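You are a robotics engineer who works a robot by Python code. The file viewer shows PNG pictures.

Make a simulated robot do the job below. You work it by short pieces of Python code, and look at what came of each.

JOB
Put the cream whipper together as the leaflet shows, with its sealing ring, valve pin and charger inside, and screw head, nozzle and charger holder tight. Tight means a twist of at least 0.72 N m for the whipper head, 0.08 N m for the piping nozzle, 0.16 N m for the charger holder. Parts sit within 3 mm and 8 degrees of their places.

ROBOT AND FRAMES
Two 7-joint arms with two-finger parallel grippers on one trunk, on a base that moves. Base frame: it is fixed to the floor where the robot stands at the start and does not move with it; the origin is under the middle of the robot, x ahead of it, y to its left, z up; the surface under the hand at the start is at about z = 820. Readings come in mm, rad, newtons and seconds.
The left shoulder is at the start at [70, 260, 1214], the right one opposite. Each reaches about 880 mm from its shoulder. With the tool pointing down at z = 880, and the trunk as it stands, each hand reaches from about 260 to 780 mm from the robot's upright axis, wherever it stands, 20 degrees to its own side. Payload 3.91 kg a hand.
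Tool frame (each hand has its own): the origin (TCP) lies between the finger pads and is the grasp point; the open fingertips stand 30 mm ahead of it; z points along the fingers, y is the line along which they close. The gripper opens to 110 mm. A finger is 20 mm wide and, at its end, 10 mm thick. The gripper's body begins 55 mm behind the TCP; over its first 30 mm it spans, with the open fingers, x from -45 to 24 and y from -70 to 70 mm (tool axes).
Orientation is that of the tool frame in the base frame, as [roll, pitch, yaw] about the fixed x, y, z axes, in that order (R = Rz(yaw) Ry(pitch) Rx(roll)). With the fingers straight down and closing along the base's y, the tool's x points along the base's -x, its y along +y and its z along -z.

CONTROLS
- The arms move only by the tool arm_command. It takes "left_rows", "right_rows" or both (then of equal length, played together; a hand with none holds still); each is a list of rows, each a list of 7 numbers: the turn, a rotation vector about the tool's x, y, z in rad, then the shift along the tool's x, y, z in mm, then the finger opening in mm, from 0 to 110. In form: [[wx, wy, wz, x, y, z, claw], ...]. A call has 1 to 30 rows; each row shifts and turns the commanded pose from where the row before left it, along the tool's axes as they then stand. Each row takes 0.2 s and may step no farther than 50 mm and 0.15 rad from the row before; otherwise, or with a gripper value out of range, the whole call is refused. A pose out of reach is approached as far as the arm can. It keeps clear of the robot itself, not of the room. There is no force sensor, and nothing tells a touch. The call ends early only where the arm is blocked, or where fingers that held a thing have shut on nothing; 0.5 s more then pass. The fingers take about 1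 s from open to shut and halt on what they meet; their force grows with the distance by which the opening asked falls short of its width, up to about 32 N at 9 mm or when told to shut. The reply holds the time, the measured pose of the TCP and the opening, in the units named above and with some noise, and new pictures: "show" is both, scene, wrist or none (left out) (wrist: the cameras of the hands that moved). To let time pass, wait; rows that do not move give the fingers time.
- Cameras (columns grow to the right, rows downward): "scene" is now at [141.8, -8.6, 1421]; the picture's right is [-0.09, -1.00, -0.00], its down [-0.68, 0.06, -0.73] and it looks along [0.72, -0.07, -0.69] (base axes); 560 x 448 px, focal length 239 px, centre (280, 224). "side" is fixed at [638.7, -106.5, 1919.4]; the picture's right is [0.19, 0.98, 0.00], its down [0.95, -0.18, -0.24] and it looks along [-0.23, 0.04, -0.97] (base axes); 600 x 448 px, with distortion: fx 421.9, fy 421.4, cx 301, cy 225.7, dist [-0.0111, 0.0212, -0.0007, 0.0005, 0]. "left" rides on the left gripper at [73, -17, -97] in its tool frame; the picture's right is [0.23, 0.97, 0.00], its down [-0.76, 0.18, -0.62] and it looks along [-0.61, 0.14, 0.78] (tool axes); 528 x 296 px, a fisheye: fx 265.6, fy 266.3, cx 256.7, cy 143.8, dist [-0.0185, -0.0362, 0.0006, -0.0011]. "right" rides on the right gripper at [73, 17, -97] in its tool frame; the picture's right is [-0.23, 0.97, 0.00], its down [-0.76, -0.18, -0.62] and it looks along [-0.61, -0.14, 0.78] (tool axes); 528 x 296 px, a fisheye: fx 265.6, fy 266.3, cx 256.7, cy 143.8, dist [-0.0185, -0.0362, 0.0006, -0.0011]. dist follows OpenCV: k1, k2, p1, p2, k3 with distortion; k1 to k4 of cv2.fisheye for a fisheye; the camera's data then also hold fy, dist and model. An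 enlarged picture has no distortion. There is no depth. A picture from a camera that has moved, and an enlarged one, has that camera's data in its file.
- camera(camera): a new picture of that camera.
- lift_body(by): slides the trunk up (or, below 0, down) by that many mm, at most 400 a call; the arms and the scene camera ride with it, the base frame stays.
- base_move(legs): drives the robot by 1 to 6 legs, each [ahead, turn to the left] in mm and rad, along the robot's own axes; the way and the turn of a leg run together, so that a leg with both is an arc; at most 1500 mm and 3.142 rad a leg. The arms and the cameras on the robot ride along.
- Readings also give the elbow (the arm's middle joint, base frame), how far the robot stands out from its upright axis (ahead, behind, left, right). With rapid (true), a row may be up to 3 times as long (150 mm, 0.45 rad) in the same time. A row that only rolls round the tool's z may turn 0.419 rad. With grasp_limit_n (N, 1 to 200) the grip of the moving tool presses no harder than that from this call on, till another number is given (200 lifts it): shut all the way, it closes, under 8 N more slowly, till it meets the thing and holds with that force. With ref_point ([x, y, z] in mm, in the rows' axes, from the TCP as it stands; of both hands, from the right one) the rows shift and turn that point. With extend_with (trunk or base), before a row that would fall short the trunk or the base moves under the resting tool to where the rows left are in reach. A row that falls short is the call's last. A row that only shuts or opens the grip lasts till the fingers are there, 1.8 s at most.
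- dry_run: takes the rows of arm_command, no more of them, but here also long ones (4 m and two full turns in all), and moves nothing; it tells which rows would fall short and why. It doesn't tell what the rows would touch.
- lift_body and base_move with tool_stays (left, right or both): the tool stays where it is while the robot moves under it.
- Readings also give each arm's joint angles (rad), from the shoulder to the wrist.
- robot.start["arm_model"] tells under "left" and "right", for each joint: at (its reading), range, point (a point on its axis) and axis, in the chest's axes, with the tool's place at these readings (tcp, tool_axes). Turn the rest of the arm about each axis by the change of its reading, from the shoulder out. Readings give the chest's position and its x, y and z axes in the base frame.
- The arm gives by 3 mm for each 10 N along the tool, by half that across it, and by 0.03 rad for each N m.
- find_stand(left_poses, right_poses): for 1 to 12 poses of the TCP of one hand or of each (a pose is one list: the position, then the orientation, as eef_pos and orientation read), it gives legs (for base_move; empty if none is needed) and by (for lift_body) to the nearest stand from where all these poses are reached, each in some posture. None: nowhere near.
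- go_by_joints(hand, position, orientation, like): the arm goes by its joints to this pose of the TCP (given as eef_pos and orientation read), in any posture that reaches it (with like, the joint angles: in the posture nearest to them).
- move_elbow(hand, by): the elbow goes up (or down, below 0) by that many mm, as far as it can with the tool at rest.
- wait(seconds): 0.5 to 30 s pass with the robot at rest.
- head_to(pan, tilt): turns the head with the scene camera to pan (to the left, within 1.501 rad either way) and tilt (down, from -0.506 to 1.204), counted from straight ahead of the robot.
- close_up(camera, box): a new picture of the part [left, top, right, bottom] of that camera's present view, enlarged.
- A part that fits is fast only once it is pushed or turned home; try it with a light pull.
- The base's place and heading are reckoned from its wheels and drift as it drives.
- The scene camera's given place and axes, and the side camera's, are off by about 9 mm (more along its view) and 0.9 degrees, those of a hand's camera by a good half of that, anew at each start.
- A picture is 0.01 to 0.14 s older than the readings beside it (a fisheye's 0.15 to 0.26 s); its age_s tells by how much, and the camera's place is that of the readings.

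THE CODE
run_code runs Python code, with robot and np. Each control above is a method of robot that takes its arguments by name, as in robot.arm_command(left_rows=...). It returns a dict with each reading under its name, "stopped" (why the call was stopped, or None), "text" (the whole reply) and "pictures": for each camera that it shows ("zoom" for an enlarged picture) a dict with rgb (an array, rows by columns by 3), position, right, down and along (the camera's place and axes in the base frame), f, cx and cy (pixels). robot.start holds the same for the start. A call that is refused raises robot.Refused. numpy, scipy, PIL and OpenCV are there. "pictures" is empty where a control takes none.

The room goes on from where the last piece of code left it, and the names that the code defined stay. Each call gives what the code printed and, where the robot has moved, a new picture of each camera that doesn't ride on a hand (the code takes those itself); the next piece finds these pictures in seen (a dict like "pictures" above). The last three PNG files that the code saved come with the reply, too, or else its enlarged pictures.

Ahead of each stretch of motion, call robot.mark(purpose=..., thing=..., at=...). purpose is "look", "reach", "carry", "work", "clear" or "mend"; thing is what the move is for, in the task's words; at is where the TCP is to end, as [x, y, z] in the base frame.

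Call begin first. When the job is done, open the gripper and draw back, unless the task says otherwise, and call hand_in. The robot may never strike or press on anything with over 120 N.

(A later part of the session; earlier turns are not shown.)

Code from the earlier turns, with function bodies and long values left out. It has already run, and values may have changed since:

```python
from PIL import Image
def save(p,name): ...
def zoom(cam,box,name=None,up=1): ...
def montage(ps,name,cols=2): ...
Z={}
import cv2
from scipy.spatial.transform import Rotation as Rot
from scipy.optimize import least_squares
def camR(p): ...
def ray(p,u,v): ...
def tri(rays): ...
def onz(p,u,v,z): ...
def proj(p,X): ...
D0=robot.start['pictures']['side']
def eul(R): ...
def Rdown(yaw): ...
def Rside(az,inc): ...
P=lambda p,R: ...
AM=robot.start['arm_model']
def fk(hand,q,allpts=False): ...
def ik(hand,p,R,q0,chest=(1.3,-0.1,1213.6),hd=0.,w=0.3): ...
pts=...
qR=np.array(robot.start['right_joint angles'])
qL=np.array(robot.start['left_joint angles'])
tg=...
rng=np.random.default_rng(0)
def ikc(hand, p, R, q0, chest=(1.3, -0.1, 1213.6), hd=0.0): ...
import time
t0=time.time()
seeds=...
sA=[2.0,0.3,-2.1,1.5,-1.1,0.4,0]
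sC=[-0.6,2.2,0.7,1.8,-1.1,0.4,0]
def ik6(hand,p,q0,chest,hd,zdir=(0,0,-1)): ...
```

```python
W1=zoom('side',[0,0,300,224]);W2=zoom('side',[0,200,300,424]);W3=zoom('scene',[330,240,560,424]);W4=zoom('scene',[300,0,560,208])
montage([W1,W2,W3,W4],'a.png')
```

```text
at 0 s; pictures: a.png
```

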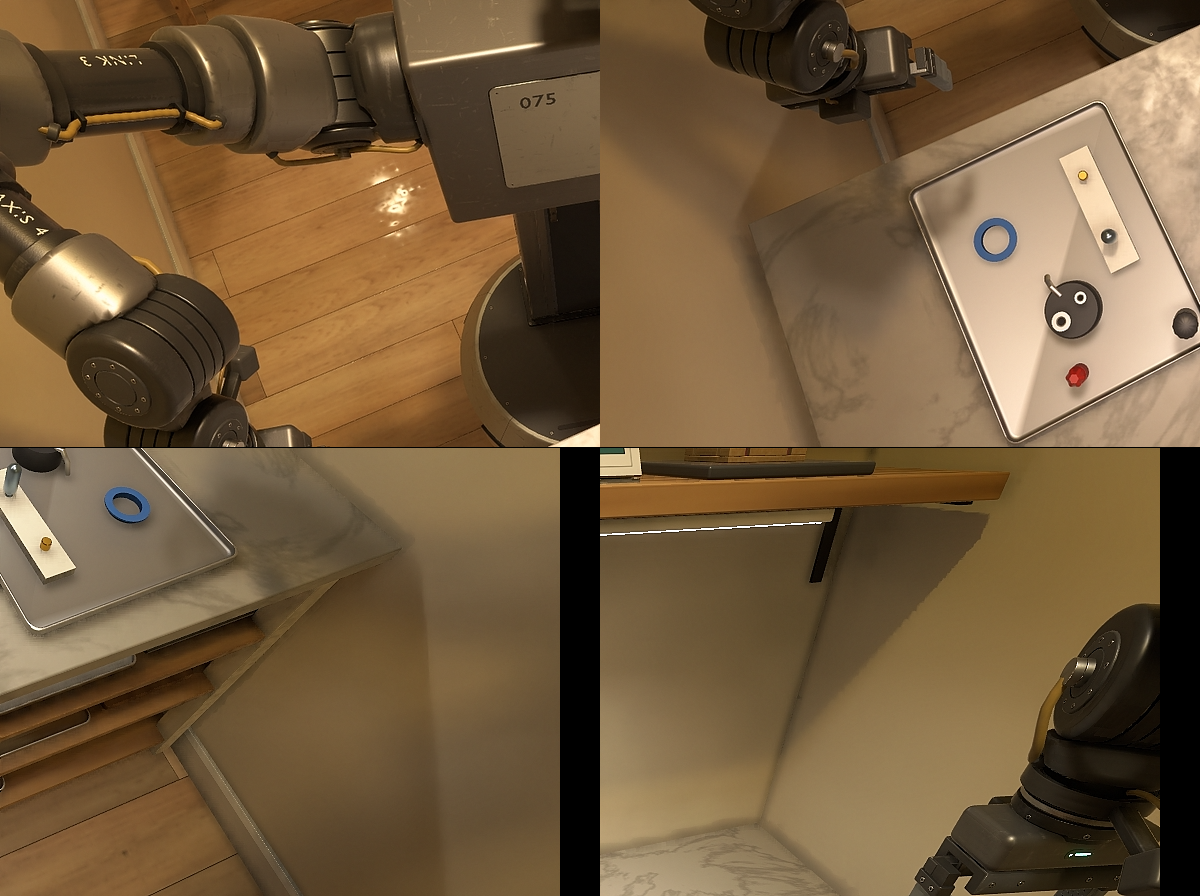

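```python
nw=np.array([0.231,-0.973,0]);nf=np.array([0.973,0.231,0])
for p,uv in((W1,(185,250)),(W1,(147,150)),(W3,(176,745-448)),(W3,(260,890-448))):
    X=onz(p,*uv,0);print('skirting foot',X,X@nw)
for uv in((151,226),(219,445)):
    X=onz(W2,*uv,815);print('counter end',X,X@nw)
# shelf front edge
for z in(1300,1350,1400,1450,1500):
    print(z,onz(D0,450,375,z)@nf,onz(D0,300,440,z)@nf)
o,d=ray(W4,200,510-448)
for s in(700,750,800): print(s,o+d*(s-o@nf)/(d@nf))
hd=0.25;ch=np.array([1.3,0,1213.6]);C=Rot.from_euler('z',hd).as_matrix()
for t in tg+[(570,-363,1000)]:
    q,e,m,el,y0=ik6('right',t,sA,ch,hd);print(t,q,round(e,1),round(m,2),el.round(),'yaw at q7=0',round(y0,2))
print('left')
for az in(-0.2,-0.45,-0.7):
  for inc in(0.0,0.25,0.5,0.75):
    for flip in(0,1):
        R=Rside(az,inc)@Rot.from_euler('z',np.pi*flip).as_matrix()
        best=[]
        for s in([1.5,0.3,-1.5,1.6,0,0.5,-2.8+flip*3],[0.5,0.2,-0.8,1.5,0,0,flip*3]):
            q,e,m,el=ikc('left',(544,-48,890),R,s,ch,hd);print(az,inc,flip,q,round(e,1),round(m,2),el.round())
```

```text
skirting foot [-517.101 -941.814    0.   ] 796.9347292800194
skirting foot [ -817.723 -1017.221     0.   ] 800.8623239621767
skirting foot [ 508.249 -701.242    0.   ] 799.7137381115111
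skirting foot [ 254.579 -745.067    0.   ] 783.7582872967556
counter end [ 494.882 -669.163  815.   ] 765.4137038883296
counter end [ 772.978 -604.626  815.   ] 766.8592343935953
1300 740.0267403053487 730.1590885294718
1350 728.4693347269381 719.3982321741706
1400 716.9119291485277 708.6373758188695
1450 705.3545235701173 697.8765194635682
1500 693.797117991707 687.1156631082669
700 [ 794.895 -317.893 1372.488]
750 [ 852.792 -345.312 1368.188]
800 [ 910.689 -372.731 1363.887]
(570, -363, 850) [ 1.611  1.101 -2.007  1.679 -1.171 -0.024] 0.0 0.29 [ 404. -501. 1208.] yaw at q7=0 2.39
(544, -48, 1020) [ 2.051  0.381 -2.097  1.852 -1.129  0.336] 0.0 0.34 [ 479. -266. 1367.] yaw at q7=0 -3.03
(544, -48, 1210) [ 2.468  0.288 -2.198  1.673 -1.18   0.813] 0.0 0.29 [ 391. -255. 1491.] yaw at q7=0 3.09
(672, -276, 855) [ 1.603  0.733 -2.037  1.246 -1.154  0.161] 0.0 0.31 [ 481. -386. 1209.] yaw at q7=0 2.36
(513, -238, 860) [ 1.659  0.901 -2.062  2.013 -1.164 -0.125] 0.0 0.3 [ 451. -442. 1222.] yaw at q7=0 2.89
(749, -283, 865) [ 1.536  0.443 -2.18   0.542 -1.187  0.506] 0.1 0.28 [ 509. -282. 1184.] yaw at q7=0 2.03
(749, -283, 930) [ 1.693  0.486 -2.242  0.697 -1.234  0.533] 0.1 0.23 [ 507. -300. 1237.] yaw at q7=0 2.09
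(712, -141, 910) [ 1.698  0.379 -2.136  1.009 -1.182  0.37 ] 0.0 0.28 [ 511. -258. 1243.] yaw at q7=0 2.49
(712, -141, 1000) [ 1.895  0.365 -2.241  1.076 -1.219  0.523] 0.0 0.25 [ 500. -257. 1311.] yaw at q7=0 2.52
(570, -363, 1000) [ 2.192  1.071 -2.319  1.807 -1.323  0.232] 0.0 0.14 [ 383. -502. 1314.] yaw at q7=0 2.48
left
-0.2 0.0 0 [ 1.344 -0.401 -2.236  1.532 -1.129 -1.736 -3.002] 42.1 0.0 [ 362.  185. 1119.]
-0.2 0.0 0 [ 0.395 -0.179 -1.336  1.385  0.864 -0.314  0.16 ] 0.0 0.22 [172. 212. 878.]
-0.2 0.0 1 [ 0.394 -0.179 -1.336  1.384  0.864 -0.314 -2.981] 0.0 0.22 [172. 212. 878.]
-0.2 0.0 1 [ 0.148 -0.295 -0.939  1.436  0.524 -0.141  3.002] 0.0 0.11 [106. 157. 866.]
-0.2 0.25 0 [ 1.443 -0.401 -2.18   1.595 -1.138 -1.446 -3.002] 34.1 0.0 [ 370.  186. 1153.]
-0.2 0.25 0 [ 0.519 -0.161 -1.427  1.491  0.909 -0.739  0.185] 0.0 0.24 [208. 227. 896.]
-0.2 0.25 1 [ 0.519 -0.161 -1.427  1.491  0.909 -0.738 -2.956] 0.0 0.24 [208. 227. 896.]
-0.2 0.25 1 [ 0.248 -0.279 -1.052  1.524  0.69  -0.55   3.002] 0.0 0.12 [136. 169. 872.]
-0.2 0.5 0 [ 1.569 -0.401 -2.149  1.644 -1.092 -1.119 -3.002] 35.7 0.0 [ 375.  187. 1196.]
-0.2 0.5 0 [ 0.853 -0.097 -1.644  1.574  0.575 -1.235  0.798] 0.0 0.3 [292. 273. 966.]
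-0.2 0.5 1 [ 0.853 -0.097 -1.644  1.574  0.575 -1.235 -2.344] 0.0 0.3 [292. 273. 966.]
-0.2 0.5 1 [ 0.384 -0.289 -1.131  1.543  0.829 -0.94   3.002] 0.0 0.11 [178. 175. 890.]
-0.2 0.75 0 [ 1.712 -0.401 -2.157  1.664 -0.977 -0.77  -3.002] 45.3 0.0 [ 374.  187. 1244.]
-0.2 0.75 0 [ 0.808 -0.148 -1.216  1.545 -0.5   -1.369  1.406] 0.0 0.25 [292. 255. 966.]
-0.2 0.75 1 [ 0.808 -0.148 -1.216  1.545 -0.5   -1.369 -1.736] 0.0 0.25 [292. 255. 966.]
-0.2 0.75 1 [ 0.508 -0.328 -1.137  1.496  0.883 -1.284  3.002] 0.0 0.07 [217. 170. 915.]
-0.45 0.0 0 [ 1.351 -0.401 -2.331  1.615 -1.466 -1.87  -2.596] 69.7 0.0 [ 363.  187. 1119.]
-0.45 0.0 0 [ 0.501 -0.024 -1.372  1.484  0.595 -0.322  0.373] 0.0 0.38 [195. 278. 886.]
-0.45 0.0 1 [ 0.501 -0.024 -1.372  1.484  0.595 -0.321 -2.768] 0.0 0.38 [195. 278. 886.]
-0.45 0.0 1 [ 0.107 -0.268 -0.688  1.518  0.02  -0.2    3.002] 0.0 0.13 [ 94. 169. 859.]
-0.45 0.25 0 [ 1.561 -0.401 -2.274  1.775 -1.028 -1.457 -3.002] 74.0 0.0 [ 375.  189. 1190.]
-0.45 0.25 0 [ 0.621  0.001 -1.421  1.598  0.494 -0.708  0.489] 0.0 0.4 [229. 295. 909.]
-0.45 0.25 1 [ 0.621  0.001 -1.421  1.598  0.494 -0.708 -2.653] 0.0 0.4 [229. 295. 909.]
-0.45 0.25 1 [ 0.152 -0.275 -0.74   1.617  0.116 -0.585  3.002] 0.0 0.13 [109. 169. 863.]
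-0.45 0.5 0 [ 1.676 -0.401 -2.23   1.815 -0.986 -1.154 -3.002] 77.4 0.0 [ 375.  188. 1230.]
-0.45 0.5 0 [ 0.793  0.009 -1.424  1.647  0.084 -1.019  0.906] 0.0 0.41 [276. 311. 951.]
-0.45 0.5 1 [ 0.793  0.009 -1.424  1.647  0.084 -1.019 -2.235] 0.0 0.41 [276. 311. 951.]
-0.45 0.5 1 [ 0.246 -0.296 -0.795  1.643  0.226 -0.944  3.002] 0.0 0.11 [141. 168. 874.]
-0.45 0.75 0 [ 1.804 -0.401 -2.214  1.824 -0.887 -0.83  -3.002] 88.4 0.0 [ 370.  187. 1274.]
-0.45 0.75 0 [ 0.976 -0.077 -1.31   1.552 -0.793 -1.061  1.661] 0.0 0.32 [ 324.  290. 1010.]
-0.45 0.75 1 [ 0.976 -0.077 -1.31   1.552 -0.792 -1.062 -1.481] 0.0 0.32 [ 324.  290. 1010.]
-0.45 0.75 1 [ 0.363 -0.338 -0.824  1.598  0.309 -1.264  3.002] 0.0 0.06 [180. 163. 895.]
-0.7 0.0 0 [ 1.414 -0.401 -2.5    1.715 -1.466 -2.007 -2.419] 102.5 0.0 [ 368.  192. 1136.]
-0.7 0.0 0 [ 0.581  0.075 -1.328  1.5    0.279 -0.193  0.55 ] 0.0 0.48 [213. 321. 900.]
-0.7 0.0 1 [ 0.581  0.075 -1.328  1.5    0.279 -0.192 -2.591] 0.0 0.48 [213. 321. 900.]
-0.7 0.0 1 [ 0.129 -0.324 -0.375  1.48  -0.524 -0.258  3.002] 0.0 0.08 [109. 161. 865.]
-0.7 0.25 0 [ 1.593 -0.401 -2.285  1.905 -1.073 -1.527 -3.002] 124.4 0.0 [ 375.  189. 1201.]
-0.7 0.25 0 [ 0.683  0.094 -1.334  1.607  0.089 -0.527  0.693] 0.0 0.5 [241. 335. 924.]
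-0.7 0.25 1 [ 0.683  0.094 -1.334  1.607  0.089 -0.527 -2.449] 0.0 0.5 [241. 335. 924.]
-0.7 0.25 1 [ 0.133 -0.385 -0.353  1.585 -0.512 -0.647  3.002] 0.1 0.02 [115. 140. 874.]
-0.7 0.5 0 [ 1.685 -0.401 -2.223  1.943 -1.063 -1.254 -3.002] 128.3 0.0 [ 375.  188. 1234.]
-0.7 0.5 0 [ 0.839  0.072 -1.336  1.632 -0.27  -0.762  1.031] 0.0 0.47 [283. 338. 965.]
-0.7 0.5 1 [ 0.839  0.072 -1.336  1.632 -0.27  -0.762 -2.111] 0.0 0.47 [283. 338. 965.]
-0.7 0.5 1 [ 0.19  -0.401 -0.434  1.627 -0.383 -0.977  3.002] 6.2 0.0 [134. 137. 882.]
-0.7 0.75 0 [ 1.791 -0.401 -2.178  1.957 -1.005 -0.963 -3.002] 139.9 0.0 [ 371.  186. 1270.]
-0.7 0.75 0 [ 1.072 -0.011 -1.396  1.549 -0.752 -0.769  1.556] 0.0 0.39 [ 337.  318. 1038.]
-0.7 0.75 1 [ 1.072 -0.011 -1.396  1.549 -0.752 -0.769 -1.586] 0.0 0.39 [ 337.  318. 1038.]
-0.7 0.75 1 [ 0.29  -0.401 -0.547  1.609 -0.212 -1.268  3.002] 13.5 0.0 [164. 142. 894.]
at 0 s; pictures: none, as the robot has not moved
```

```python
A1=zoom('right',[250,60,338,130]);A2=zoom('right',[295,105,390,185]);A3=zoom('right',[310,20,410,110]);A4=zoom('right',[120,100,220,170]);A5=zoom('right',[440,70,528,140]);A6=zoom('right',[200,0,450,200])
montage([A1,A2,A3,A4,A5,A6],'a.png')
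print({k:v for k,v in A1.items() if k!='rgb'},A1['rgb'].shape);print({k:v for k,v in A5.items() if k!='rgb'})
G1=zoom('scene',[100,110,280,260]);G2=zoom('scene',[420,130,560,250]);G3=zoom('side',[320,90,440,190]);G4=zoom('side',[60,170,190,270])
montage([G1,G2,G3,G4],'b.png')
print(robot.camera(camera='right').keys())
```

```text
{'position': array([ 357.3, -356.8, 1235. ]), 'right': array([0.227, 0.974, 0.001]), 'down': array([ 0.762, -0.178,  0.623]), 'along': array([ 0.607, -0.14 , -0.783]), 'f': 1483.8, 'cx': 38.8, 'cy': 553.6, 'age_s': 0.17} (528, 528, 3)
{'position': array([ 357.3, -356.8, 1235. ]), 'right': array([0.227, 0.974, 0.001]), 'down': array([ 0.762, -0.178,  0.623]), 'along': array([ 0.607, -0.14 , -0.783]), 'f': 248.2, 'cx': -4.5, 'cy': 532.2, 'age_s': 0.17}
dict_keys(['stopped', 'text', 'taken', 'pictures'])
at 0 s; pictures: a.png, b.png
```

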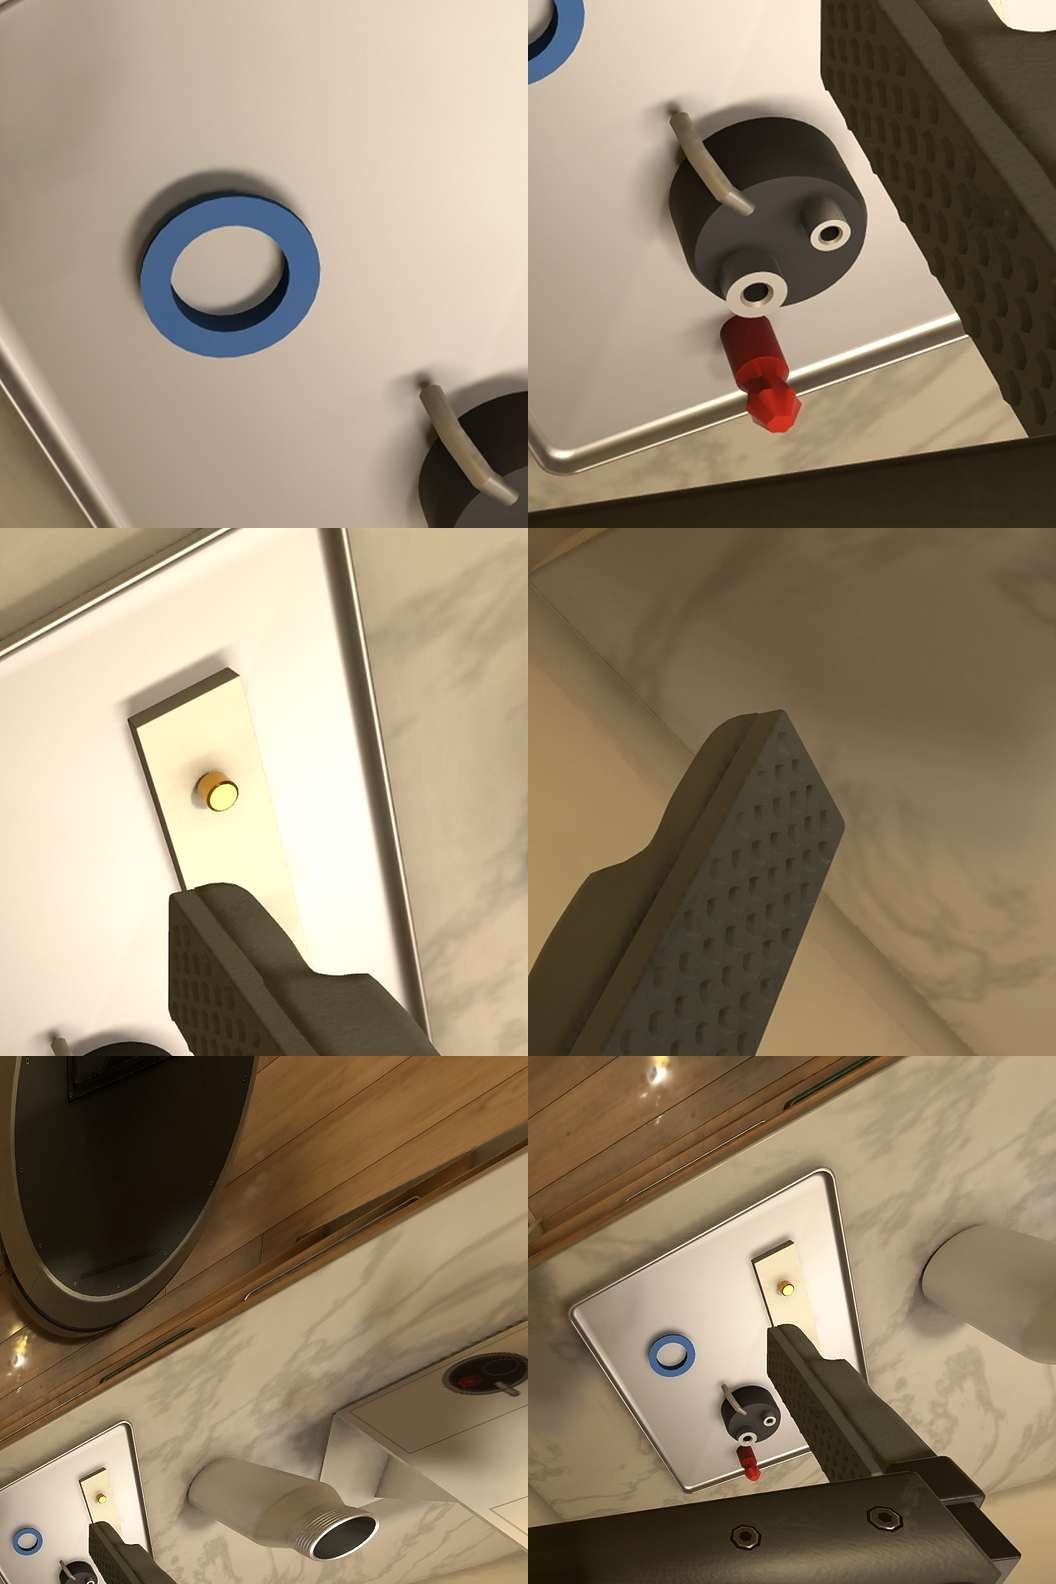

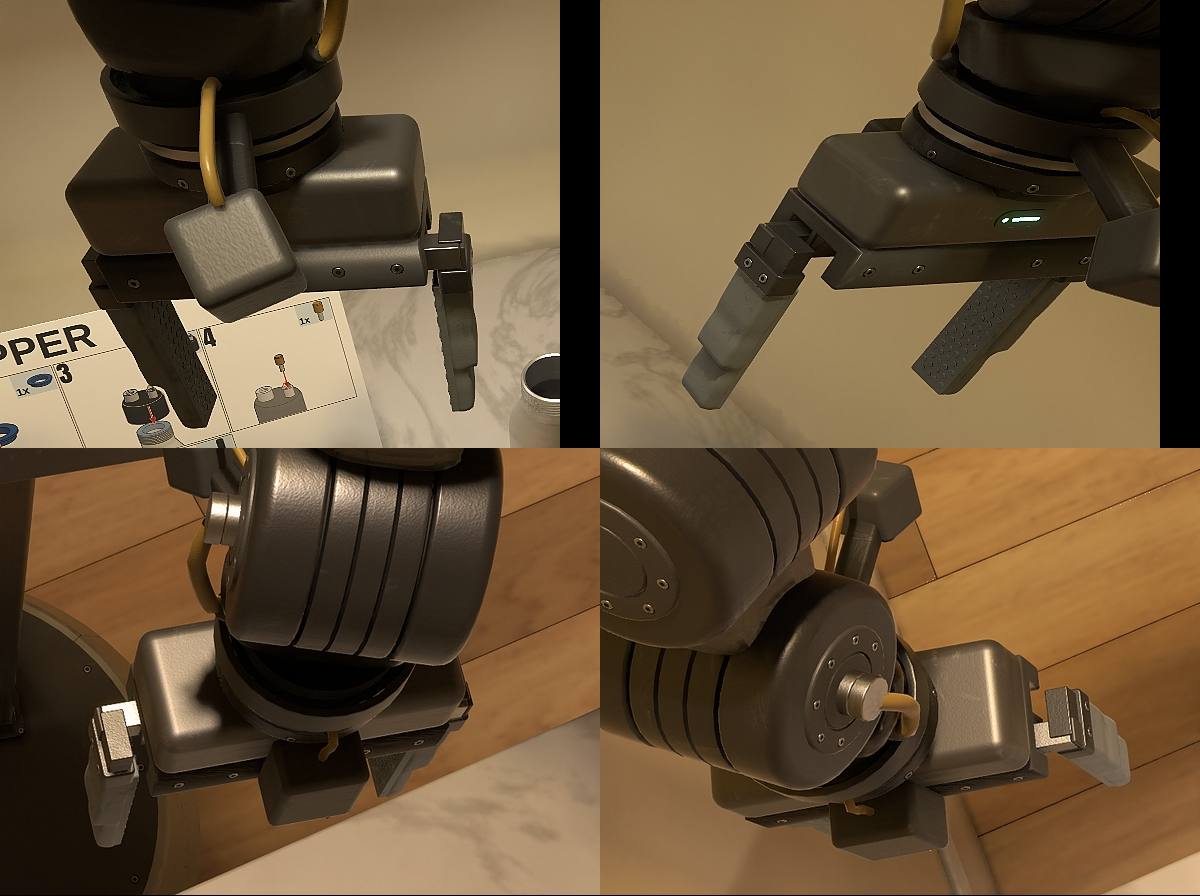

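```python
from scipy.ndimage import map_coordinates,gaussian_filter
from PIL import ImageDraw
def circ(c,r,n=72,a0=0,a1=360,R=None):
    a=np.radians(np.linspace(a0,a1,n,endpoint=(a1-a0)<360));X=np.c_[r*np.cos(a),r*np.sin(a),0*a]
    return np.array(c,float)+(X if R is None else X@R.T)
def edgepts(p,uv,srch=5,closed=True,minq=0.35):
    im=gaussian_filter(p['rgb'].astype(float),(0.8,0.8,0))
    t=(np.roll(uv,-1,0)-np.roll(uv,1,0)) if closed else np.gradient(uv,axis=0)
    t/=np.linalg.norm(t,axis=1)[:,None];n=np.c_[t[:,1],-t[:,0]]
    s=np.arange(-srch,srch+.01,0.25);out=[];H,W=im.shape[:2]
    for a,b in zip(uv,n):
        q=a+s[:,None]*b
        if q.min()<2 or q[:,0].max()>W-3 or q[:,1].max()>H-3: continue
        v=np.array([map_coordinates(im[...,k],[q[:,1]-.5,q[:,0]-.5],order=1) for k in range(3)])
        g=gaussian_filter(np.linalg.norm(np.gradient(v,axis=1),axis=0),2);i=g.argmax()
        if 0<i<len(s)-1: out.append([*q[i],g[i]])
    out=np.array(out);return out[out[:,2]>minq*np.median(out[:,2]),:2]
def ellpts(e,n=72):
    (x,y),(a,b),th=e;th=np.radians(th);t=np.linspace(0,2*np.pi,n,endpoint=False)
    return np.c_[x+a/2*np.cos(t)*np.cos(th)-b/2*np.sin(t)*np.sin(th),y+a/2*np.cos(t)*np.sin(th)+b/2*np.sin(t)*np.cos(th)]
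def elld(e,P):
    (x,y),(a,b),th=e;th=np.radians(th);d=P-[x,y];u=d@[np.cos(th),np.sin(th)];v=d@[-np.sin(th),np.cos(th)]
    k=np.hypot(u/(a/2+1e-9),v/(b/2+1e-9));return np.hypot(u,v)*(1-1/k)
def ransac_ell(P,tol=0.7):
    best=None
    for _ in range(150):
        e=cv2.fitEllipse(P[rng.choice(len(P),6,replace=False)].astype(np.float32));m=np.abs(elld(e,P))<tol
        if best is None or m.sum()>best.sum(): best=m
    e=cv2.fitEllipse(P[best].astype(np.float32));m=np.abs(elld(e,P))<tol*1.3
    return e,P[m]
def findell(p,c,r,at=None,srch=5,tol=0.7):
    uv=proj(p,circ(c,r,120))
    if at is not None: uv=uv-(uv.max(0)+uv.min(0))/2+at
    e,Pp=ransac_ell(edgepts(p,uv,srch),tol);e,Pp=ransac_ell(edgepts(p,ellpts(e,120),2.5),tol);return Pp
def draw(p,ptsets=(),lines=(),up=1):
    im=Image.fromarray(p['rgb']).resize((p['rgb'].shape[1]*up,p['rgb'].shape[0]*up),Image.LANCZOS);d=ImageDraw.Draw(im)
    for Pp in ptsets:
        for u,v in np.array(Pp)*up: d.point((u,v),fill=(0,255,0))
    for l in lines: d.line([tuple(x) for x in np.array(l)*up],fill=(0,255,255))
    return im
C0=dict(bottle=((543.6,-48.4,1000),25),big=((683,-289,864),12),small=((660,-262,864),7.6),ring=((570,-363,823),28),ringin=((570,-363,823),18.6),pin=((513,-237.6,842.5),5.3))
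jobs=[('s0',Z['s_bottle'],'bottle',(230,89)),('d',Z['d_bottle'],'bottle',(298,173)),('s0',Z['s_head'],'big',(323,202)),('d',Z['d_head'],'big',(256,270)),('s0',Z['s_head'],'small',(265,253)),('d',Z['d_head'],'small',(327.5,181)),
('s0',Z['s_ring'],'ring',(283,215)),('d',Z['d_ring'],'ring',(300,225)),('s0',Z['s_ring'],'ringin',(283,215)),('d',Z['d_ring'],'ringin',(300,225)),('d',Z['d_pin'],'pin',(240,96.5)),('s0',Z['s_pin'],'pin',(319,308)),
('r0',A1,'ring',(230,277)),('r0',A1,'ringin',(230,278)),('r0',A2,'big',(229,294)),('r0',A2,'small',(302,234)),('r0',A3,'pin',(223,269))]
E0=[];ims=[]
for v,p,n,at in jobs:
    Pp=findell(p,*C0[n],at=np.array(at),srch=2.5 if n in('pin','bottle') else 4);E0.append((v,p,n,Pp))
    c=Pp.mean(0);h=np.ptp(Pp,axis=0).max()*0.7
    ims.append(draw(p,[Pp],up=2).crop(tuple((2*np.r_[c-h,c+h]).astype(int))).resize((240,240)))
montage(ims,'a.png',6)
```

```text
at 0 s; pictures: a.png
```

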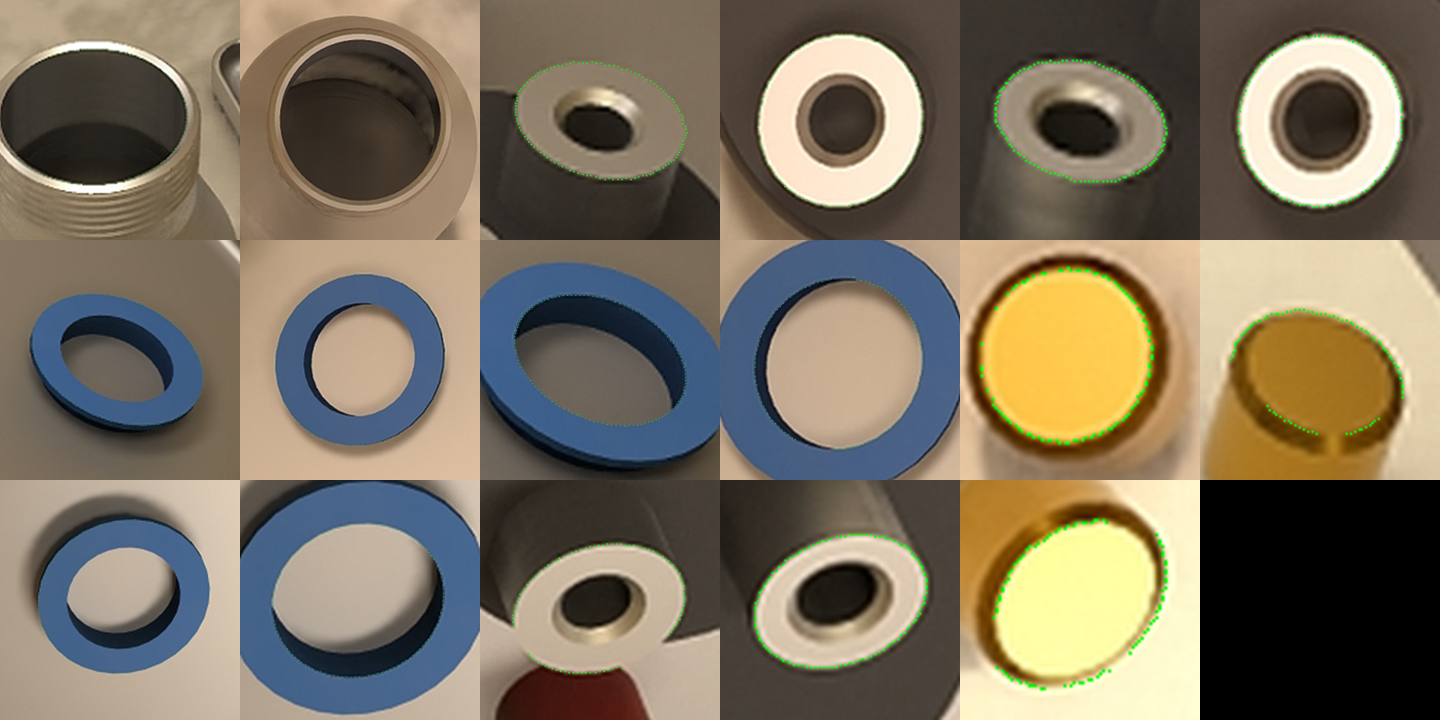

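```python
def pose(r,h): return np.array(r[h+'_eef_pos'],float),Rot.from_euler('xyz',r[h+'_orientation']).as_matrix()
def adj(p,d):
    R=camR(p);R2=R@Rot.from_rotvec(d[3:]).as_matrix();q=dict(p);q['position']=np.array(p['position'])+R@d[:3];q['right'],q['down'],q['along']=R2.T;return q
obs0=[]
for k,v in pts.items():
    if k in('charger','holder'): continue
    for a,u,w in v: obs0.append((a[0],Z[a],k,(u,w)))
obs0=[o for o in obs0 if not(o[0]=='d' and o[2]=='bottle')]+[('d',Z['d_bottle'],'bottle',(298.5,173))]
obs0+=[('r',A1,'ring',(230,279)),('r',A2,'bigport',(229,294)),('r',A2,'smallport',(302,234)),('r',A3,'pin',(223,269)),('r',A2,'nozzle',(252,424)),('r',A3,'c1',(133,198)),('r',A5,'bottle',(345,480))]
pR,RR=pose(robot.start,'right');pL,RL=pose(robot.start,'left')
known=[('r',A4,pR+RR@[10,-55,30],(253,178)),('r',A4,pR+RR@[-10,-55,30],(319,300)),('r',A3,pR+RR@[10,55,30],(170,365)),('r',A3,pR+RR@[-10,55,30],(168,482)),
('s',G2,pR+RR@[10,-55,30],(343,397)),('s',G2,pR+RR@[-10,-55,30],(311,368)),('s',G1,pL+RL@[10,55,30],(202,429)),('s',G1,pL+RL@[-10,55,30],(216,398))]
names=sorted({o[2] for o in obs0})
def f(x):
    d=dict(s=x[:6],d=x[6:12],r=x[12:18]);X=dict(zip(names,x[18:].reshape(-1,3)));res=[]
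    for c,p,n,uv in obs0: res+=list((proj(adj(p,d[c]),X[n])[0]-uv)/0.8)
    for c,p,Xk,uv in known: res+=list((proj(adj(p,d[c]),Xk)[0]-uv)/2)
    for c,s in(('s',1),('d',1),('r',.55)): res+=list(d[c]/(s*np.array([5,5,8,.009,.009,.009])))
    return res
x0=np.r_[np.zeros(18),np.ravel([tri([ray(o[1],*o[3]) for o in obs0 if o[2]==n])[0] for n in names])]
s=least_squares(f,x0,x_scale='jac');DD=dict(s=s.x[:6],d=s.x[6:12],r=s.x[12:18]);X0=dict(zip(names,s.x[18:].reshape(-1,3)))
print(DD);print(X0);print(np.round(s.fun,1))
for v,p,n,Pp in E0:
    key=dict(big='bigport',small='smallport',ringin='ring').get(n,n);q=adj(p,DD[v[0]])
    W=np.array([onz(q,u,w,X0[key][2]) for u,w in Pp]);A=np.c_[2*W[:,:2],np.ones(len(W))];c=np.linalg.lstsq(A,(W[:,:2]**2).sum(1),rcond=None)[0]
    print(v,n,c[:2],np.sqrt(c[2]+c[0]**2+c[1]**2).round(2))
```

```text
Traceback (most recent call last):
  File "code13", line 6, in <module>
    for k,v in pts.items():
               ^^^^^^^^^
AttributeError: 'numpy.ndarray' object has no attribute 'items'. Did you mean: 'item'?
at 0 s; pictures: none, as the robot has not moved
```

```python
pts0={'bottle':(('s_bottle',230,89),('d_bottle',298.5,173)),
'bigport':(('s_head',322,650-448),('d_head',256,718-448)),
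'smallport':(('s_head',265,701-448),('d_head',327.5,629-448)),
'ring':(('s_ring',283,214),('d_ring',300,225)),
'nozzle':(('s_head',258,514-448),('d_holder',95,783-448)),
'pin':(('s_pin',319,308),('d_pin',240,96.5)),
'c1':(('s_pin',431,411),('d_pin',152,37)),
'c2':(('s_pin',65,61),('d_pin',452,408)),}
obs0=[(a[0],Z[a],k,(u,w)) for k,v in pts0.items() for a,u,w in v]
obs0+=[('r',A1,'ring',(230,279)),('r',A2,'bigport',(229,294)),('r',A2,'smallport',(302,234)),('r',A3,'pin',(223,269)),('r',A2,'nozzle',(252,424)),('r',A3,'c1',(133,198)),('r',A5,'bottle',(345,480))]
pR,RR=pose(robot.start,'right');pL,RL=pose(robot.start,'left')
known=[('r',A4,pR+RR@[10,-55,30],(253,178)),('r',A4,pR+RR@[-10,-55,30],(319,300)),('r',A3,pR+RR@[10,55,30],(170,365)),('r',A3,pR+RR@[-10,55,30],(168,482)),
('s',G2,pR+RR@[10,-55,30],(343,397)),('s',G2,pR+RR@[-10,-55,30],(311,368)),('s',G1,pL+RL@[10,55,30],(202,429)),('s',G1,pL+RL@[-10,55,30],(216,398))]
names=sorted({o[2] for o in obs0})
def f(x):
    d=dict(s=x[:6],d=x[6:12],r=x[12:18]);X=dict(zip(names,x[18:].reshape(-1,3)));res=[]
    for c,p,n,uv in obs0: res+=list((proj(adj(p,d[c]),X[n])[0]-uv)/0.8)
    for c,p,Xk,uv in known: res+=list((proj(adj(p,d[c]),Xk)[0]-uv)/2)
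    for c,s in(('s',1),('d',1),('r',.55)): res+=list(d[c]/(s*np.array([5,5,8,.009,.009,.009])))
    return res
x0=np.r_[np.zeros(18),np.ravel([tri([ray(o[1],*o[3]) for o in obs0 if o[2]==n])[0] for n in names])]
s=least_squares(f,x0,x_scale='jac');DD=dict(s=s.x[:6],d=s.x[6:12],r=s.x[12:18]);X0=dict(zip(names,s.x[18:].reshape(-1,3)))
print(DD);print(X0);print(np.round(s.fun,1))
def fitc(W):
    A=np.c_[2*W[:,:2],np.ones(len(W))];c=np.linalg.lstsq(A,(W[:,:2]**2).sum(1),rcond=None)[0];return c[:2],np.sqrt(c[2]+c[0]**2+c[1]**2)
for v,p,n,Pp in E0:
    key=dict(big='bigport',small='smallport',ringin='ring').get(n,n);q=adj(p,DD[v[0]])
    print(v,n,fitc(np.array([onz(q,u,w,X0[key][2]) for u,w in Pp])))
```

```text
{'s': array([-3.083, -9.351,  3.96 , -0.001, -0.014, -0.004]), 'd': array([ 4.456, -0.631, -0.739, -0.002,  0.004, -0.002]), 'r': array([-1.441, -1.27 , -2.724, -0.001,  0.003,  0.002])}
{'bigport': array([ 687.225, -275.218,  874.913]), 'bottle': array([ 547.113,  -39.338, 1009.968]), 'c1': array([ 491.31 , -254.414,  837.917]), 'c2': array([ 633.102, -173.757,  838.854]), 'nozzle': array([ 752.812, -269.474,  881.121]), 'pin': array([ 519.217, -225.659,  854.264]), 'ring': array([ 575.862, -348.37 ,  835.825]), 'smallport': array([ 664.584, -248.728,  874.861])}
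[ 0.1  0.3  0.2 -0.3  0.3 -0.4  0.4 -0.   0.5 -0.2 -0.   0.4 -1.1 -0.6  0.4 -1.1  0.3 -0.1 -0.   0.2  0.5 -0.3  0.2  0.8  0.3  1.6 -0.7  0.  -0.5 -0.  -0.5
 -0.  -1.4  0.4 -0.2 -0.4  0.5 -0.6  0.4 -1.1  0.3 -0.4  1.4  2.  -0.3  1.6  0.   0.6 -0.   0.4 -0.7 -2.2  0.2  0.7 -1.2 -0.6 -0.  -0.4  0.5 -0.1 -0.7 -1.1
 -0.6 -1.9  0.5 -0.1 -1.6 -0.4  0.9 -0.1 -0.1 -0.2  0.4 -0.3 -0.5 -0.5 -0.6 -0.1  0.6  0.4]
s0 bottle (array([547.592, -39.258]), np.float64(23.970557219124565))
d bottle (array([546.826, -39.178]), np.float64(25.371035049289688))
s0 big (array([ 687.366, -275.478]), np.float64(11.174723135780926))
d big (array([ 687.355, -275.25 ]), np.float64(11.189622041683485))
s0 small (array([ 664.792, -248.883]), np.float64(7.008225433789906))
d small (array([ 664.711, -248.7  ]), np.float64(7.014986559674004))
s0 ring (array([ 575.736, -348.563]), np.float64(27.05246028189184))
d ring (array([ 576.266, -348.405]), np.float64(27.22263418407135))
s0 ringin (array([ 575.715, -348.566]), np.float64(17.83125133086577))
d ringin (array([ 576.172, -348.673]), np.float64(17.8390171269917))
d pin (array([ 519.035, -225.877]), np.float64(4.965911488542295))
s0 pin (array([ 518.875, -225.616]), np.float64(5.303441793509939))
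r0 ring (array([ 576.248, -348.041]), np.float64(26.99793056753329))
r0 ringin (array([ 576.256, -348.067]), np.float64(17.80370414750765))
r0 big (array([ 687.983, -275.236]), np.float64(11.183031208639177))
r0 small (array([ 665.523, -248.64 ]), np.float64(7.012949675532004))
r0 pin (array([ 520.021, -225.388]), np.float64(5.430495412617883))
at 0 s; pictures: none, as the robot has not moved
```

```python
def sil(p,c,u,v):
    o,d=ray(p,u,v);t=((np.array(c[:2])-o[:2])@d[:2])/(d[:2]@d[:2]);X=o+t*d;e=X[:2]-c[:2];return round(float(np.linalg.norm(e)*np.sign(d[0]*e[1]-d[1]*e[0])),1),round(float(X[2]),1)
def front(p,c,r,u,v,far=False):
    o,d=ray(p,u,v);e=o[:2]-c[:2];a=d[:2]@d[:2];b=e@d[:2];t=(-b+(1 if far else -1)*np.sqrt(max(b*b-a*(e@e-r*r),0)))/a;return round(float((o+t*d)[2]),1)
def model(p,c,prof,R=None): return [proj(p,np.r_[circ((c[0],c[1],z),r),circ((c[0],c[1],z),r)[:1]]) for r,z in prof]
sb=adj(Z['s_bottle'],DD['s']);B=X0['bottle']
print('bottle',sil(sb,B,139,260),sil(sb,B,325,260),sil(sb,B,160,110),sil(sb,B,301,110),front(sb,B,39,234,436),front(sb,B,40,232,262),front(sb,B,27,231,169),front(sb,B,26,231,188))
sh=adj(Z['s_head'],DD['s']);dh=adj(Z['d_head'],DD['d']);rh=adj(A2,DD['r'])
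print('port base',front(sh,X0['smallport'],7,259,743),front(sh,X0['bigport'],11.2,316,700))
W=np.array([onz(dh,u,v-448,862) for u,v in((199,672),(391,670),(295,574),(295,775),(365,740))]);print(fitc(W));H0=fitc(W)[0]
print('head',sil(sh,H0,181,730-448),sil(sh,H0,379,752-448),front(sh,H0,34,275,840-448),front(sh,H0,32,280,765-448))
print('lever tip',tri([ray(sh,390,848-448),ray(rh,151,117)]),'knee',tri([ray(sh,374,755-448),ray(dh,222,592-448),ray(rh,204,197)]),'root',tri([ray(sh,334,738-448),ray(dh,255,623-448),ray(rh,222,211)]))
N0=X0['nozzle'];print('nozzle',sil(sh,N0,210,595-448),sil(sh,N0,269,600-448),front(sh,N0,10.7,233,640-448),front(sh,N0,10.7,243,589-448),sil(sh,N0,224,538-448),sil(sh,N0,284,538-448))
so=adj(Z['s_holder'],DD['s']);do=adj(Z['d_holder'],DD['d']);K0=tri([ray(so,194,530-448),ray(do,511,583-448)])[0];print('holder',K0,sil(so,K0,144,650-448),sil(so,K0,227,650-448),sil(so,K0,148,560-448),sil(so,K0,238,560-448),front(so,K0,14.5,180,740-448))
sp=adj(Z['s_pin'],DD['s']);dp=adj(Z['d_pin'],DD['d']);G0=tri([ray(sp,197,21),ray(dp,336,324)])[0];print('charger',G0,sil(sp,G0,160,80),sil(sp,G0,215,85),sil(sp,G0,162,131),sil(sp,G0,186,134))
P0=X0['pin'];print('pin',sil(sp,P0,296,318),sil(sp,P0,337,327),front(sp,P0,6,310,349),'block bottom',sil(sp,X0['c1'],422,436))
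montage([draw(sb,lines=model(sb,B,[(24,1010),(26.5,1010),(40,960),(40,826)])),draw(sh,lines=model(sh,H0,[(32,862),(34,857),(34,828)])),draw(dh,lines=model(dh,H0,[(32,862),(34,857),(34,828)])),draw(rh,lines=model(rh,H0,[(32,862),(34,857),(34,828)]))],'a.png')
```

```text
bottle (39.5, 908.0) (-40.9, 908.3) (27.3, 1000.3) (-27.6, 1000.3) 824.6 954.1 994.5 982.2
port base 600.3 599.5
(array([ 676.586, -263.049]), np.float64(31.155864131269116))
head (33.8, 835.4) (-33.5, 850.0) 826.1 861.6
lever tip (array([ 632.169, -291.253,  831.672]), [np.float64(0.047063127402623105), np.float64(0.047063127402546985)]) knee (array([ 646.217, -281.644,  866.126]), [np.float64(1.4153204785004705), np.float64(0.6772315554099037), np.float64(1.1431296263059696)]) root (array([ 658.526, -273.496,  861.077]), [np.float64(0.3512892358176246), np.float64(0.051916461032372255), np.float64(0.3370233369168936)])
nozzle (10.6, 837.0) (-11.1, 841.0) 826.4 852.9 (10.1, 866.4) (-11.0, 872.5)
holder [ 715.753 -129.823  916.596] (14.0, 857.4) (-15.5, 861.3) (14.9, 901.3) (-16.0, 905.0) 827.0
charger [ 600.645 -202.39   893.749] (6.8, 862.4) (-10.3, 866.7) (2.6, 837.7) (-5.1, 839.3)
pin (5.4, 845.4) (-6.5, 848.5) 841.2 block bottom (-0.2, 824.9)
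at 0 s; pictures: a.png
```

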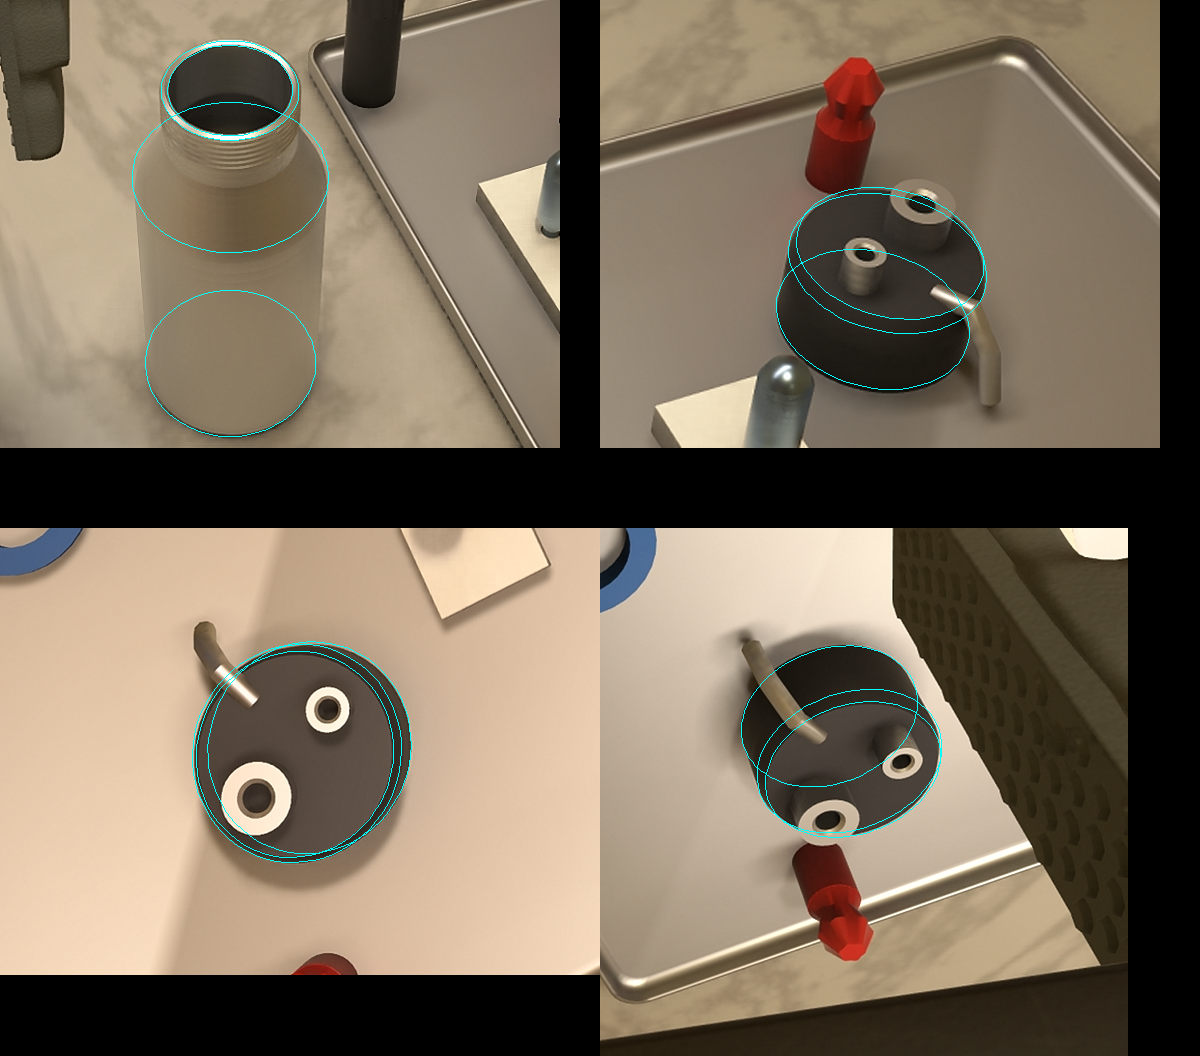

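```python
hd=0.25;ch=np.array([1.3,0,1213.6]);C=Rot.from_euler('z',hd).as_matrix()
def simpath(h,qa,qb,n=9):
    for t in np.linspace(0,1,n):
        p,R,js,_=fk(h,qa+(qb-qa)*t,True);print(round(t,2),'tcp',(C@p+ch).round(),'z',(C@R[:,2]).round(2),'wrist',(C@js[5]+ch).round(),(C@js[4]+ch).round(),'elbow',(C@js[3]+ch).round(),'wall',max((C@x+ch)@nw for x in list(js)+[p]).round())
RLg=Rside(-0.35,0.42);pLg=np.array([547.2,-39.3,897])-5*RLg[:,2];pLpre=pLg-95*RLg[:,2]
qLg=ikc('left',pLg,RLg,[0.7,0,-1.4,1.6,0.3,-1,0.7],ch,hd);print(qLg)
qLpre=ikc('left',pLpre,RLg,qLg[0],ch,hd);print(qLpre)
simpath('left',qL,qLpre[0])
for tgt,yaw in(((560,-345,1000),0),((560,-345,1000),1.2),((576,-348,940),1.2)):
    q=ikc('right',tgt,Rdown(yaw),[2,1.0,-2.2,1.8,-1.2,0.2,2.4-yaw],ch,hd);print(q)
    simpath('right',qR,q[0])
```

```text
(array([ 0.73 , -0.012, -1.477,  1.66 ,  0.486, -1.029,  0.609]), np.float64(0.01556346155664824), np.float64(0.3893592867054229), array([259.596, 297.992, 933.996]))
(array([ 0.332, -0.098, -1.251,  2.012,  0.999, -1.064, -0.371]), np.float64(0.07216862937373766), np.float64(0.30313599599978525), array([147.795, 237.453, 863.619]))
0.0 tcp [ 348.  171. 1207.] z [-0.  0. -1.] wrist [ 348.  170. 1397.] [ 294.  175. 1452.] elbow [ 217.  389. 1504.] wall -85.0
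0.12 tcp [ 361.   73. 1145.] z [-0.06 -0.32 -0.94] wrist [ 372.  135. 1324.] [ 338.  167. 1386.] elbow [ 289.  390. 1434.] wall 12.0
0.25 tcp [ 349.  -26. 1123.] z [-0.14 -0.66 -0.73] wrist [ 376.  100. 1262.] [ 364.  156. 1314.] elbow [ 340.  386. 1348.] wall 106.0
0.38 tcp [ 340. -104. 1143.] z [-0.15 -0.92 -0.37] wrist [ 369.   71. 1214.] [ 374.  142. 1242.] elbow [ 367.  376. 1252.] wall 179.0
0.5 tcp [ 359. -140. 1182.] z [ 0.01 -1.    0.03] wrist [ 358.   50. 1176.] [ 368.  126. 1173.] elbow [ 368.  360. 1152.] wall 219.0
0.62 tcp [ 408. -132. 1200.] z [ 0.32 -0.9   0.29] wrist [ 348.   39. 1144.] [ 349.  108. 1109.] elbow [ 344.  337. 1057.] wall 223.0
0.75 tcp [ 466.  -91. 1164.] z [ 0.67 -0.68  0.29] wrist [ 338.   38. 1109.] [ 319.   89. 1054.] elbow [296. 308. 974.] wall 197.0
0.88 tcp [ 494.  -42. 1068.] z [ 0.89 -0.45  0.01] wrist [ 324.   44. 1066.] [ 280.   69. 1008.] elbow [229. 274. 908.] wall 155.0
1.0 tcp [461.  -8. 938.] z [ 0.86 -0.31 -0.41] wrist [ 299.   52. 1015.] [234.  49. 973.] elbow [148. 237. 864.] wall 114.0
(array([ 2.179,  1.063, -2.286,  1.874, -1.326,  0.219,  2.555]), np.float64(0.036557216024110994), np.float64(0.14019926530036808), array([ 385.956, -499.657, 1313.798]))
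0.0 tcp [ 512. -256. 1137.] z [ 0.  0. -1.] wrist [ 511. -257. 1327.] [ 470. -247. 1392.] elbow [ 345. -434. 1458.] wall 502.0
0.12 tcp [ 507. -366. 1149.] z [ 0.1   0.05 -0.99] wrist [ 488. -376. 1338.] [ 448. -360. 1403.] elbow [ 269. -505. 1443.] wall 554.0
0.25 tcp [ 483. -437. 1119.] z [ 0.14  0.16 -0.98] wrist [ 456. -466. 1305.] [ 421. -451. 1372.] elbow [ 215. -561. 1391.] wall 595.0
0.38 tcp [ 468. -455. 1061.] z [ 0.14  0.29 -0.95] wrist [ 441. -509. 1241.] [ 411. -504. 1313.] elbow [ 195. -594. 1320.] wall 623.0
0.5 tcp [ 469. -428. 1003.] z [ 0.09  0.4  -0.91] wrist [ 452. -504. 1176.] [ 428. -510. 1249.] elbow [ 214. -604. 1253.] wall 637.0
0.62 tcp [ 484. -378.  963.] z [ 0.01  0.45 -0.89] wrist [ 482. -464. 1133.] [ 464. -478. 1207.] elbow [ 260. -592. 1212.] wall 637.0
0.75 tcp [ 504. -334.  949.] z [-0.06  0.4  -0.91] wrist [ 516. -410. 1123.] [ 504. -425. 1198.] elbow [ 318. -566. 1208.] wall 625.0
0.88 tcp [ 530. -319.  959.] z [-0.07  0.24 -0.97] wrist [ 543. -365. 1143.] [ 533. -371. 1220.] elbow [ 366. -533. 1245.] wall 603.0
1.0 tcp [ 560. -345. 1000.] z [ 0.  0. -1.] wrist [ 560. -345. 1190.] [ 546. -336. 1266.] elbow [ 386. -500. 1314.] wall 575.0
(array([ 2.179,  1.063, -2.286,  1.874, -1.326,  0.219,  1.355]), np.float64(0.03653913475204002), np.float64(0.14026701162954058), array([ 385.994, -499.616, 1313.812]))
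0.0 tcp [ 512. -256. 1137.] z [ 0.  0. -1.] wrist [ 511. -257. 1327.] [ 470. -247. 1392.] elbow [ 345. -434. 1458.] wall 502.0
0.12 tcp [ 507. -366. 1149.] z [ 0.1   0.05 -0.99] wrist [ 488. -376. 1338.] [ 448. -360. 1403.] elbow [ 269. -505. 1443.] wall 554.0
0.25 tcp [ 483. -437. 1119.] z [ 0.14  0.16 -0.98] wrist [ 456. -466. 1305.] [ 421. -451. 1372.] elbow [ 215. -561. 1391.] wall 595.0
0.38 tcp [ 467. -455. 1061.] z [ 0.14  0.29 -0.95] wrist [ 441. -509. 1241.] [ 411. -504. 1313.] elbow [ 195. -594. 1320.] wall 623.0
0.5 tcp [ 469. -428. 1003.] z [ 0.09  0.4  -0.91] wrist [ 452. -504. 1176.] [ 428. -510. 1249.] elbow [ 214. -604. 1253.] wall 637.0
0.62 tcp [ 484. -378.  963.] z [ 0.01  0.45 -0.89] wrist [ 482. -464. 1133.] [ 464. -478. 1207.] elbow [ 260. -592. 1212.] wall 637.0
0.75 tcp [ 504. -334.  949.] z [-0.06  0.4  -0.91] wrist [ 516. -410. 1123.] [ 504. -425. 1198.] elbow [ 318. -566. 1208.] wall 625.0
0.88 tcp [ 530. -319.  959.] z [-0.07  0.24 -0.97] wrist [ 543. -365. 1143.] [ 533. -371. 1220.] elbow [ 366. -533. 1245.] wall 603.0
1.0 tcp [ 560. -345. 1000.] z [ 0.  0. -1.] wrist [ 560. -345. 1190.] [ 546. -336. 1266.] elbow [ 386. -500. 1314.] wall 575.0
(array([ 1.944,  1.066, -2.176,  1.773, -1.267,  0.12 ,  1.291]), np.float64(0.02998685085972409), np.float64(0.1992209910502578), array([ 403.415, -494.844, 1272.166]))
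0.0 tcp [ 512. -256. 1137.] z [ 0.  0. -1.] wrist [ 511. -257. 1327.] [ 470. -247. 1392.] elbow [ 345. -434. 1458.] wall 502.0
0.12 tcp [ 513. -365. 1146.] z [ 0.1   0.05 -0.99] wrist [ 493. -374. 1334.] [ 454. -358. 1399.] elbow [ 275. -503. 1441.] wall 553.0
0.25 tcp [ 494. -439. 1114.] z [ 0.15  0.14 -0.98] wrist [ 466. -465. 1300.] [ 431. -450. 1368.] elbow [ 224. -557. 1391.] wall 594.0
0.38 tcp [ 479. -466. 1054.] z [ 0.15  0.25 -0.96] wrist [ 451. -513. 1235.] [ 422. -507. 1307.] elbow [ 204. -591. 1323.] wall 622.0
0.5 tcp [ 479. -448.  988.] z [ 0.11  0.35 -0.93] wrist [ 458. -514. 1165.] [ 436. -519. 1239.] elbow [ 218. -602. 1256.] wall 636.0
0.62 tcp [ 491. -403.  938.] z [ 0.03  0.4  -0.92] wrist [ 485. -479. 1111.] [ 469. -492. 1186.] elbow [ 259. -593. 1209.] wall 637.0
0.75 tcp [ 512. -357.  911.] z [-0.04  0.37 -0.93] wrist [ 519. -426. 1088.] [ 510. -441. 1163.] elbow [ 315. -567. 1194.] wall 625.0
0.88 tcp [ 539. -334.  910.] z [-0.06  0.23 -0.97] wrist [ 550. -377. 1095.] [ 545. -386. 1172.] elbow [ 368. -533. 1217.] wall 603.0
1.0 tcp [ 576. -348.  940.] z [ 0.  0. -1.] wrist [ 576. -348. 1130.] [ 569. -342. 1207.] elbow [ 403. -495. 1272.] wall 575.0
at 0 s; pictures: none, as the robot has not moved
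```

```python
LOG=[]
def st(r):
    global last; last=r; LOG.append(r)
    print('t',r['time'],'stopped',r['stopped'])
    for h in('left','right'):
        p,R=pose(r,h);print(' ',h,p,'z',R[:,2],'yaw',round(float(np.arctan2(-R[0,1],R[1,1])%(2*np.pi)),4),'w',r[h+'_gripper_width'],'q',np.array(r[h+'_joint angles']))
    print('  chest',r['chest position'],r['robot x, y, heading'])
    return r
robot.mark(purpose='reach',thing='sealing ring',at=[576,-348,858])
r=st(robot.base_move(legs=[[0,0.25]]))
r=st(robot.head_to(pan=-0.55,tilt=0.756))
r=st(robot.go_by_joints(hand='right',position=[572,-348,965],orientation=[float(x) for x in eul(Rdown(1.2))],like=[2.0,1.06,-2.2,1.8,-1.27,0.15,1.3]))
print(r['text'])
```

```text
t 1.4 stopped None
  left [ 348.9  169.4 1207.4] z [-0.001  0.001 -1.   ] yaw 0.2486 w 109.9 q [ 2.477  0.25  -1.796  2.065 -1.115  0.771 -2.813]
  right [ 509.2 -258.4 1135.3] z [ 0.001 -0.    -1.   ] yaw 0.2466 w 110.0 q [-0.482  2.393  0.599  2.091 -1.129  0.572  2.665]
  chest [0.4, -1.9, 1213.7] [1.5, 0.1, 0.246]
t 2.7 stopped None
  left [ 348.2  169.5 1206.4] z [-0.001  0.    -1.   ] yaw 0.2486 w 109.9 q [ 2.477  0.25  -1.796  2.065 -1.115  0.771 -2.813]
  right [ 510.  -257.6 1136.3] z [ 0.001 -0.    -1.   ] yaw 0.2446 w 110.0 q [-0.482  2.393  0.599  2.091 -1.129  0.572  2.665]
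  chest [0.4, 0.7, 1214.1] [1.6, 0.1, 0.246]
t 7.9 stopped None
  left [ 348.4  169.6 1206.4] z [-0.001  0.    -1.   ] yaw 0.2486 w 109.9 q [ 2.477  0.25  -1.796  2.065 -1.115  0.771 -2.813]
  right [ 572.9 -348.3  964.2] z [-0.002 -0.001 -1.   ] yaw 1.1966 w 110.0 q [ 1.99   1.075 -2.143  1.794 -1.333  0.147  1.304]
  chest [0.6, 0.8, 1214.0] [1.6, 0.1, 0.246]
time: 7.9
left_eef_pos: [348.4, 169.6, 1206.4]
left_orientation: [3.141, -0.001, -2.893]
left_gripper_width: 109.9
left_joint angles: [2.477, 0.25, -1.796, 2.065, -1.115, 0.771, -2.813]
left_elbow: [219.4, 390.3, 1506.1]
right_eef_pos: [572.9, -348.3, 964.2]
right_orientation: [3.14, -0.002, -1.945]
right_gripper_width: 110.0
right_joint angles: [1.99, 1.075, -2.143, 1.794, -1.333, 0.147, 1.304]
right_elbow: [396.4, -498.4, 1281.5]
trunk travel left (down, up): [-724.0, 216.0]
robot x, y, heading: [1.6, 0.1, 0.246]
stands out: [533.0, 284.0, 393.0, 660.0]
chest position: [0.6, 0.8, 1214.0]
chest axes: [[0.9695, 0.2451, -0.0004], [-0.2451, 0.9695, 0.0001], [0.0004, 0.0, 1.0]]
head pan, tilt: [-0.55, 0.756]
at 8 s; pictures: scene, side
```

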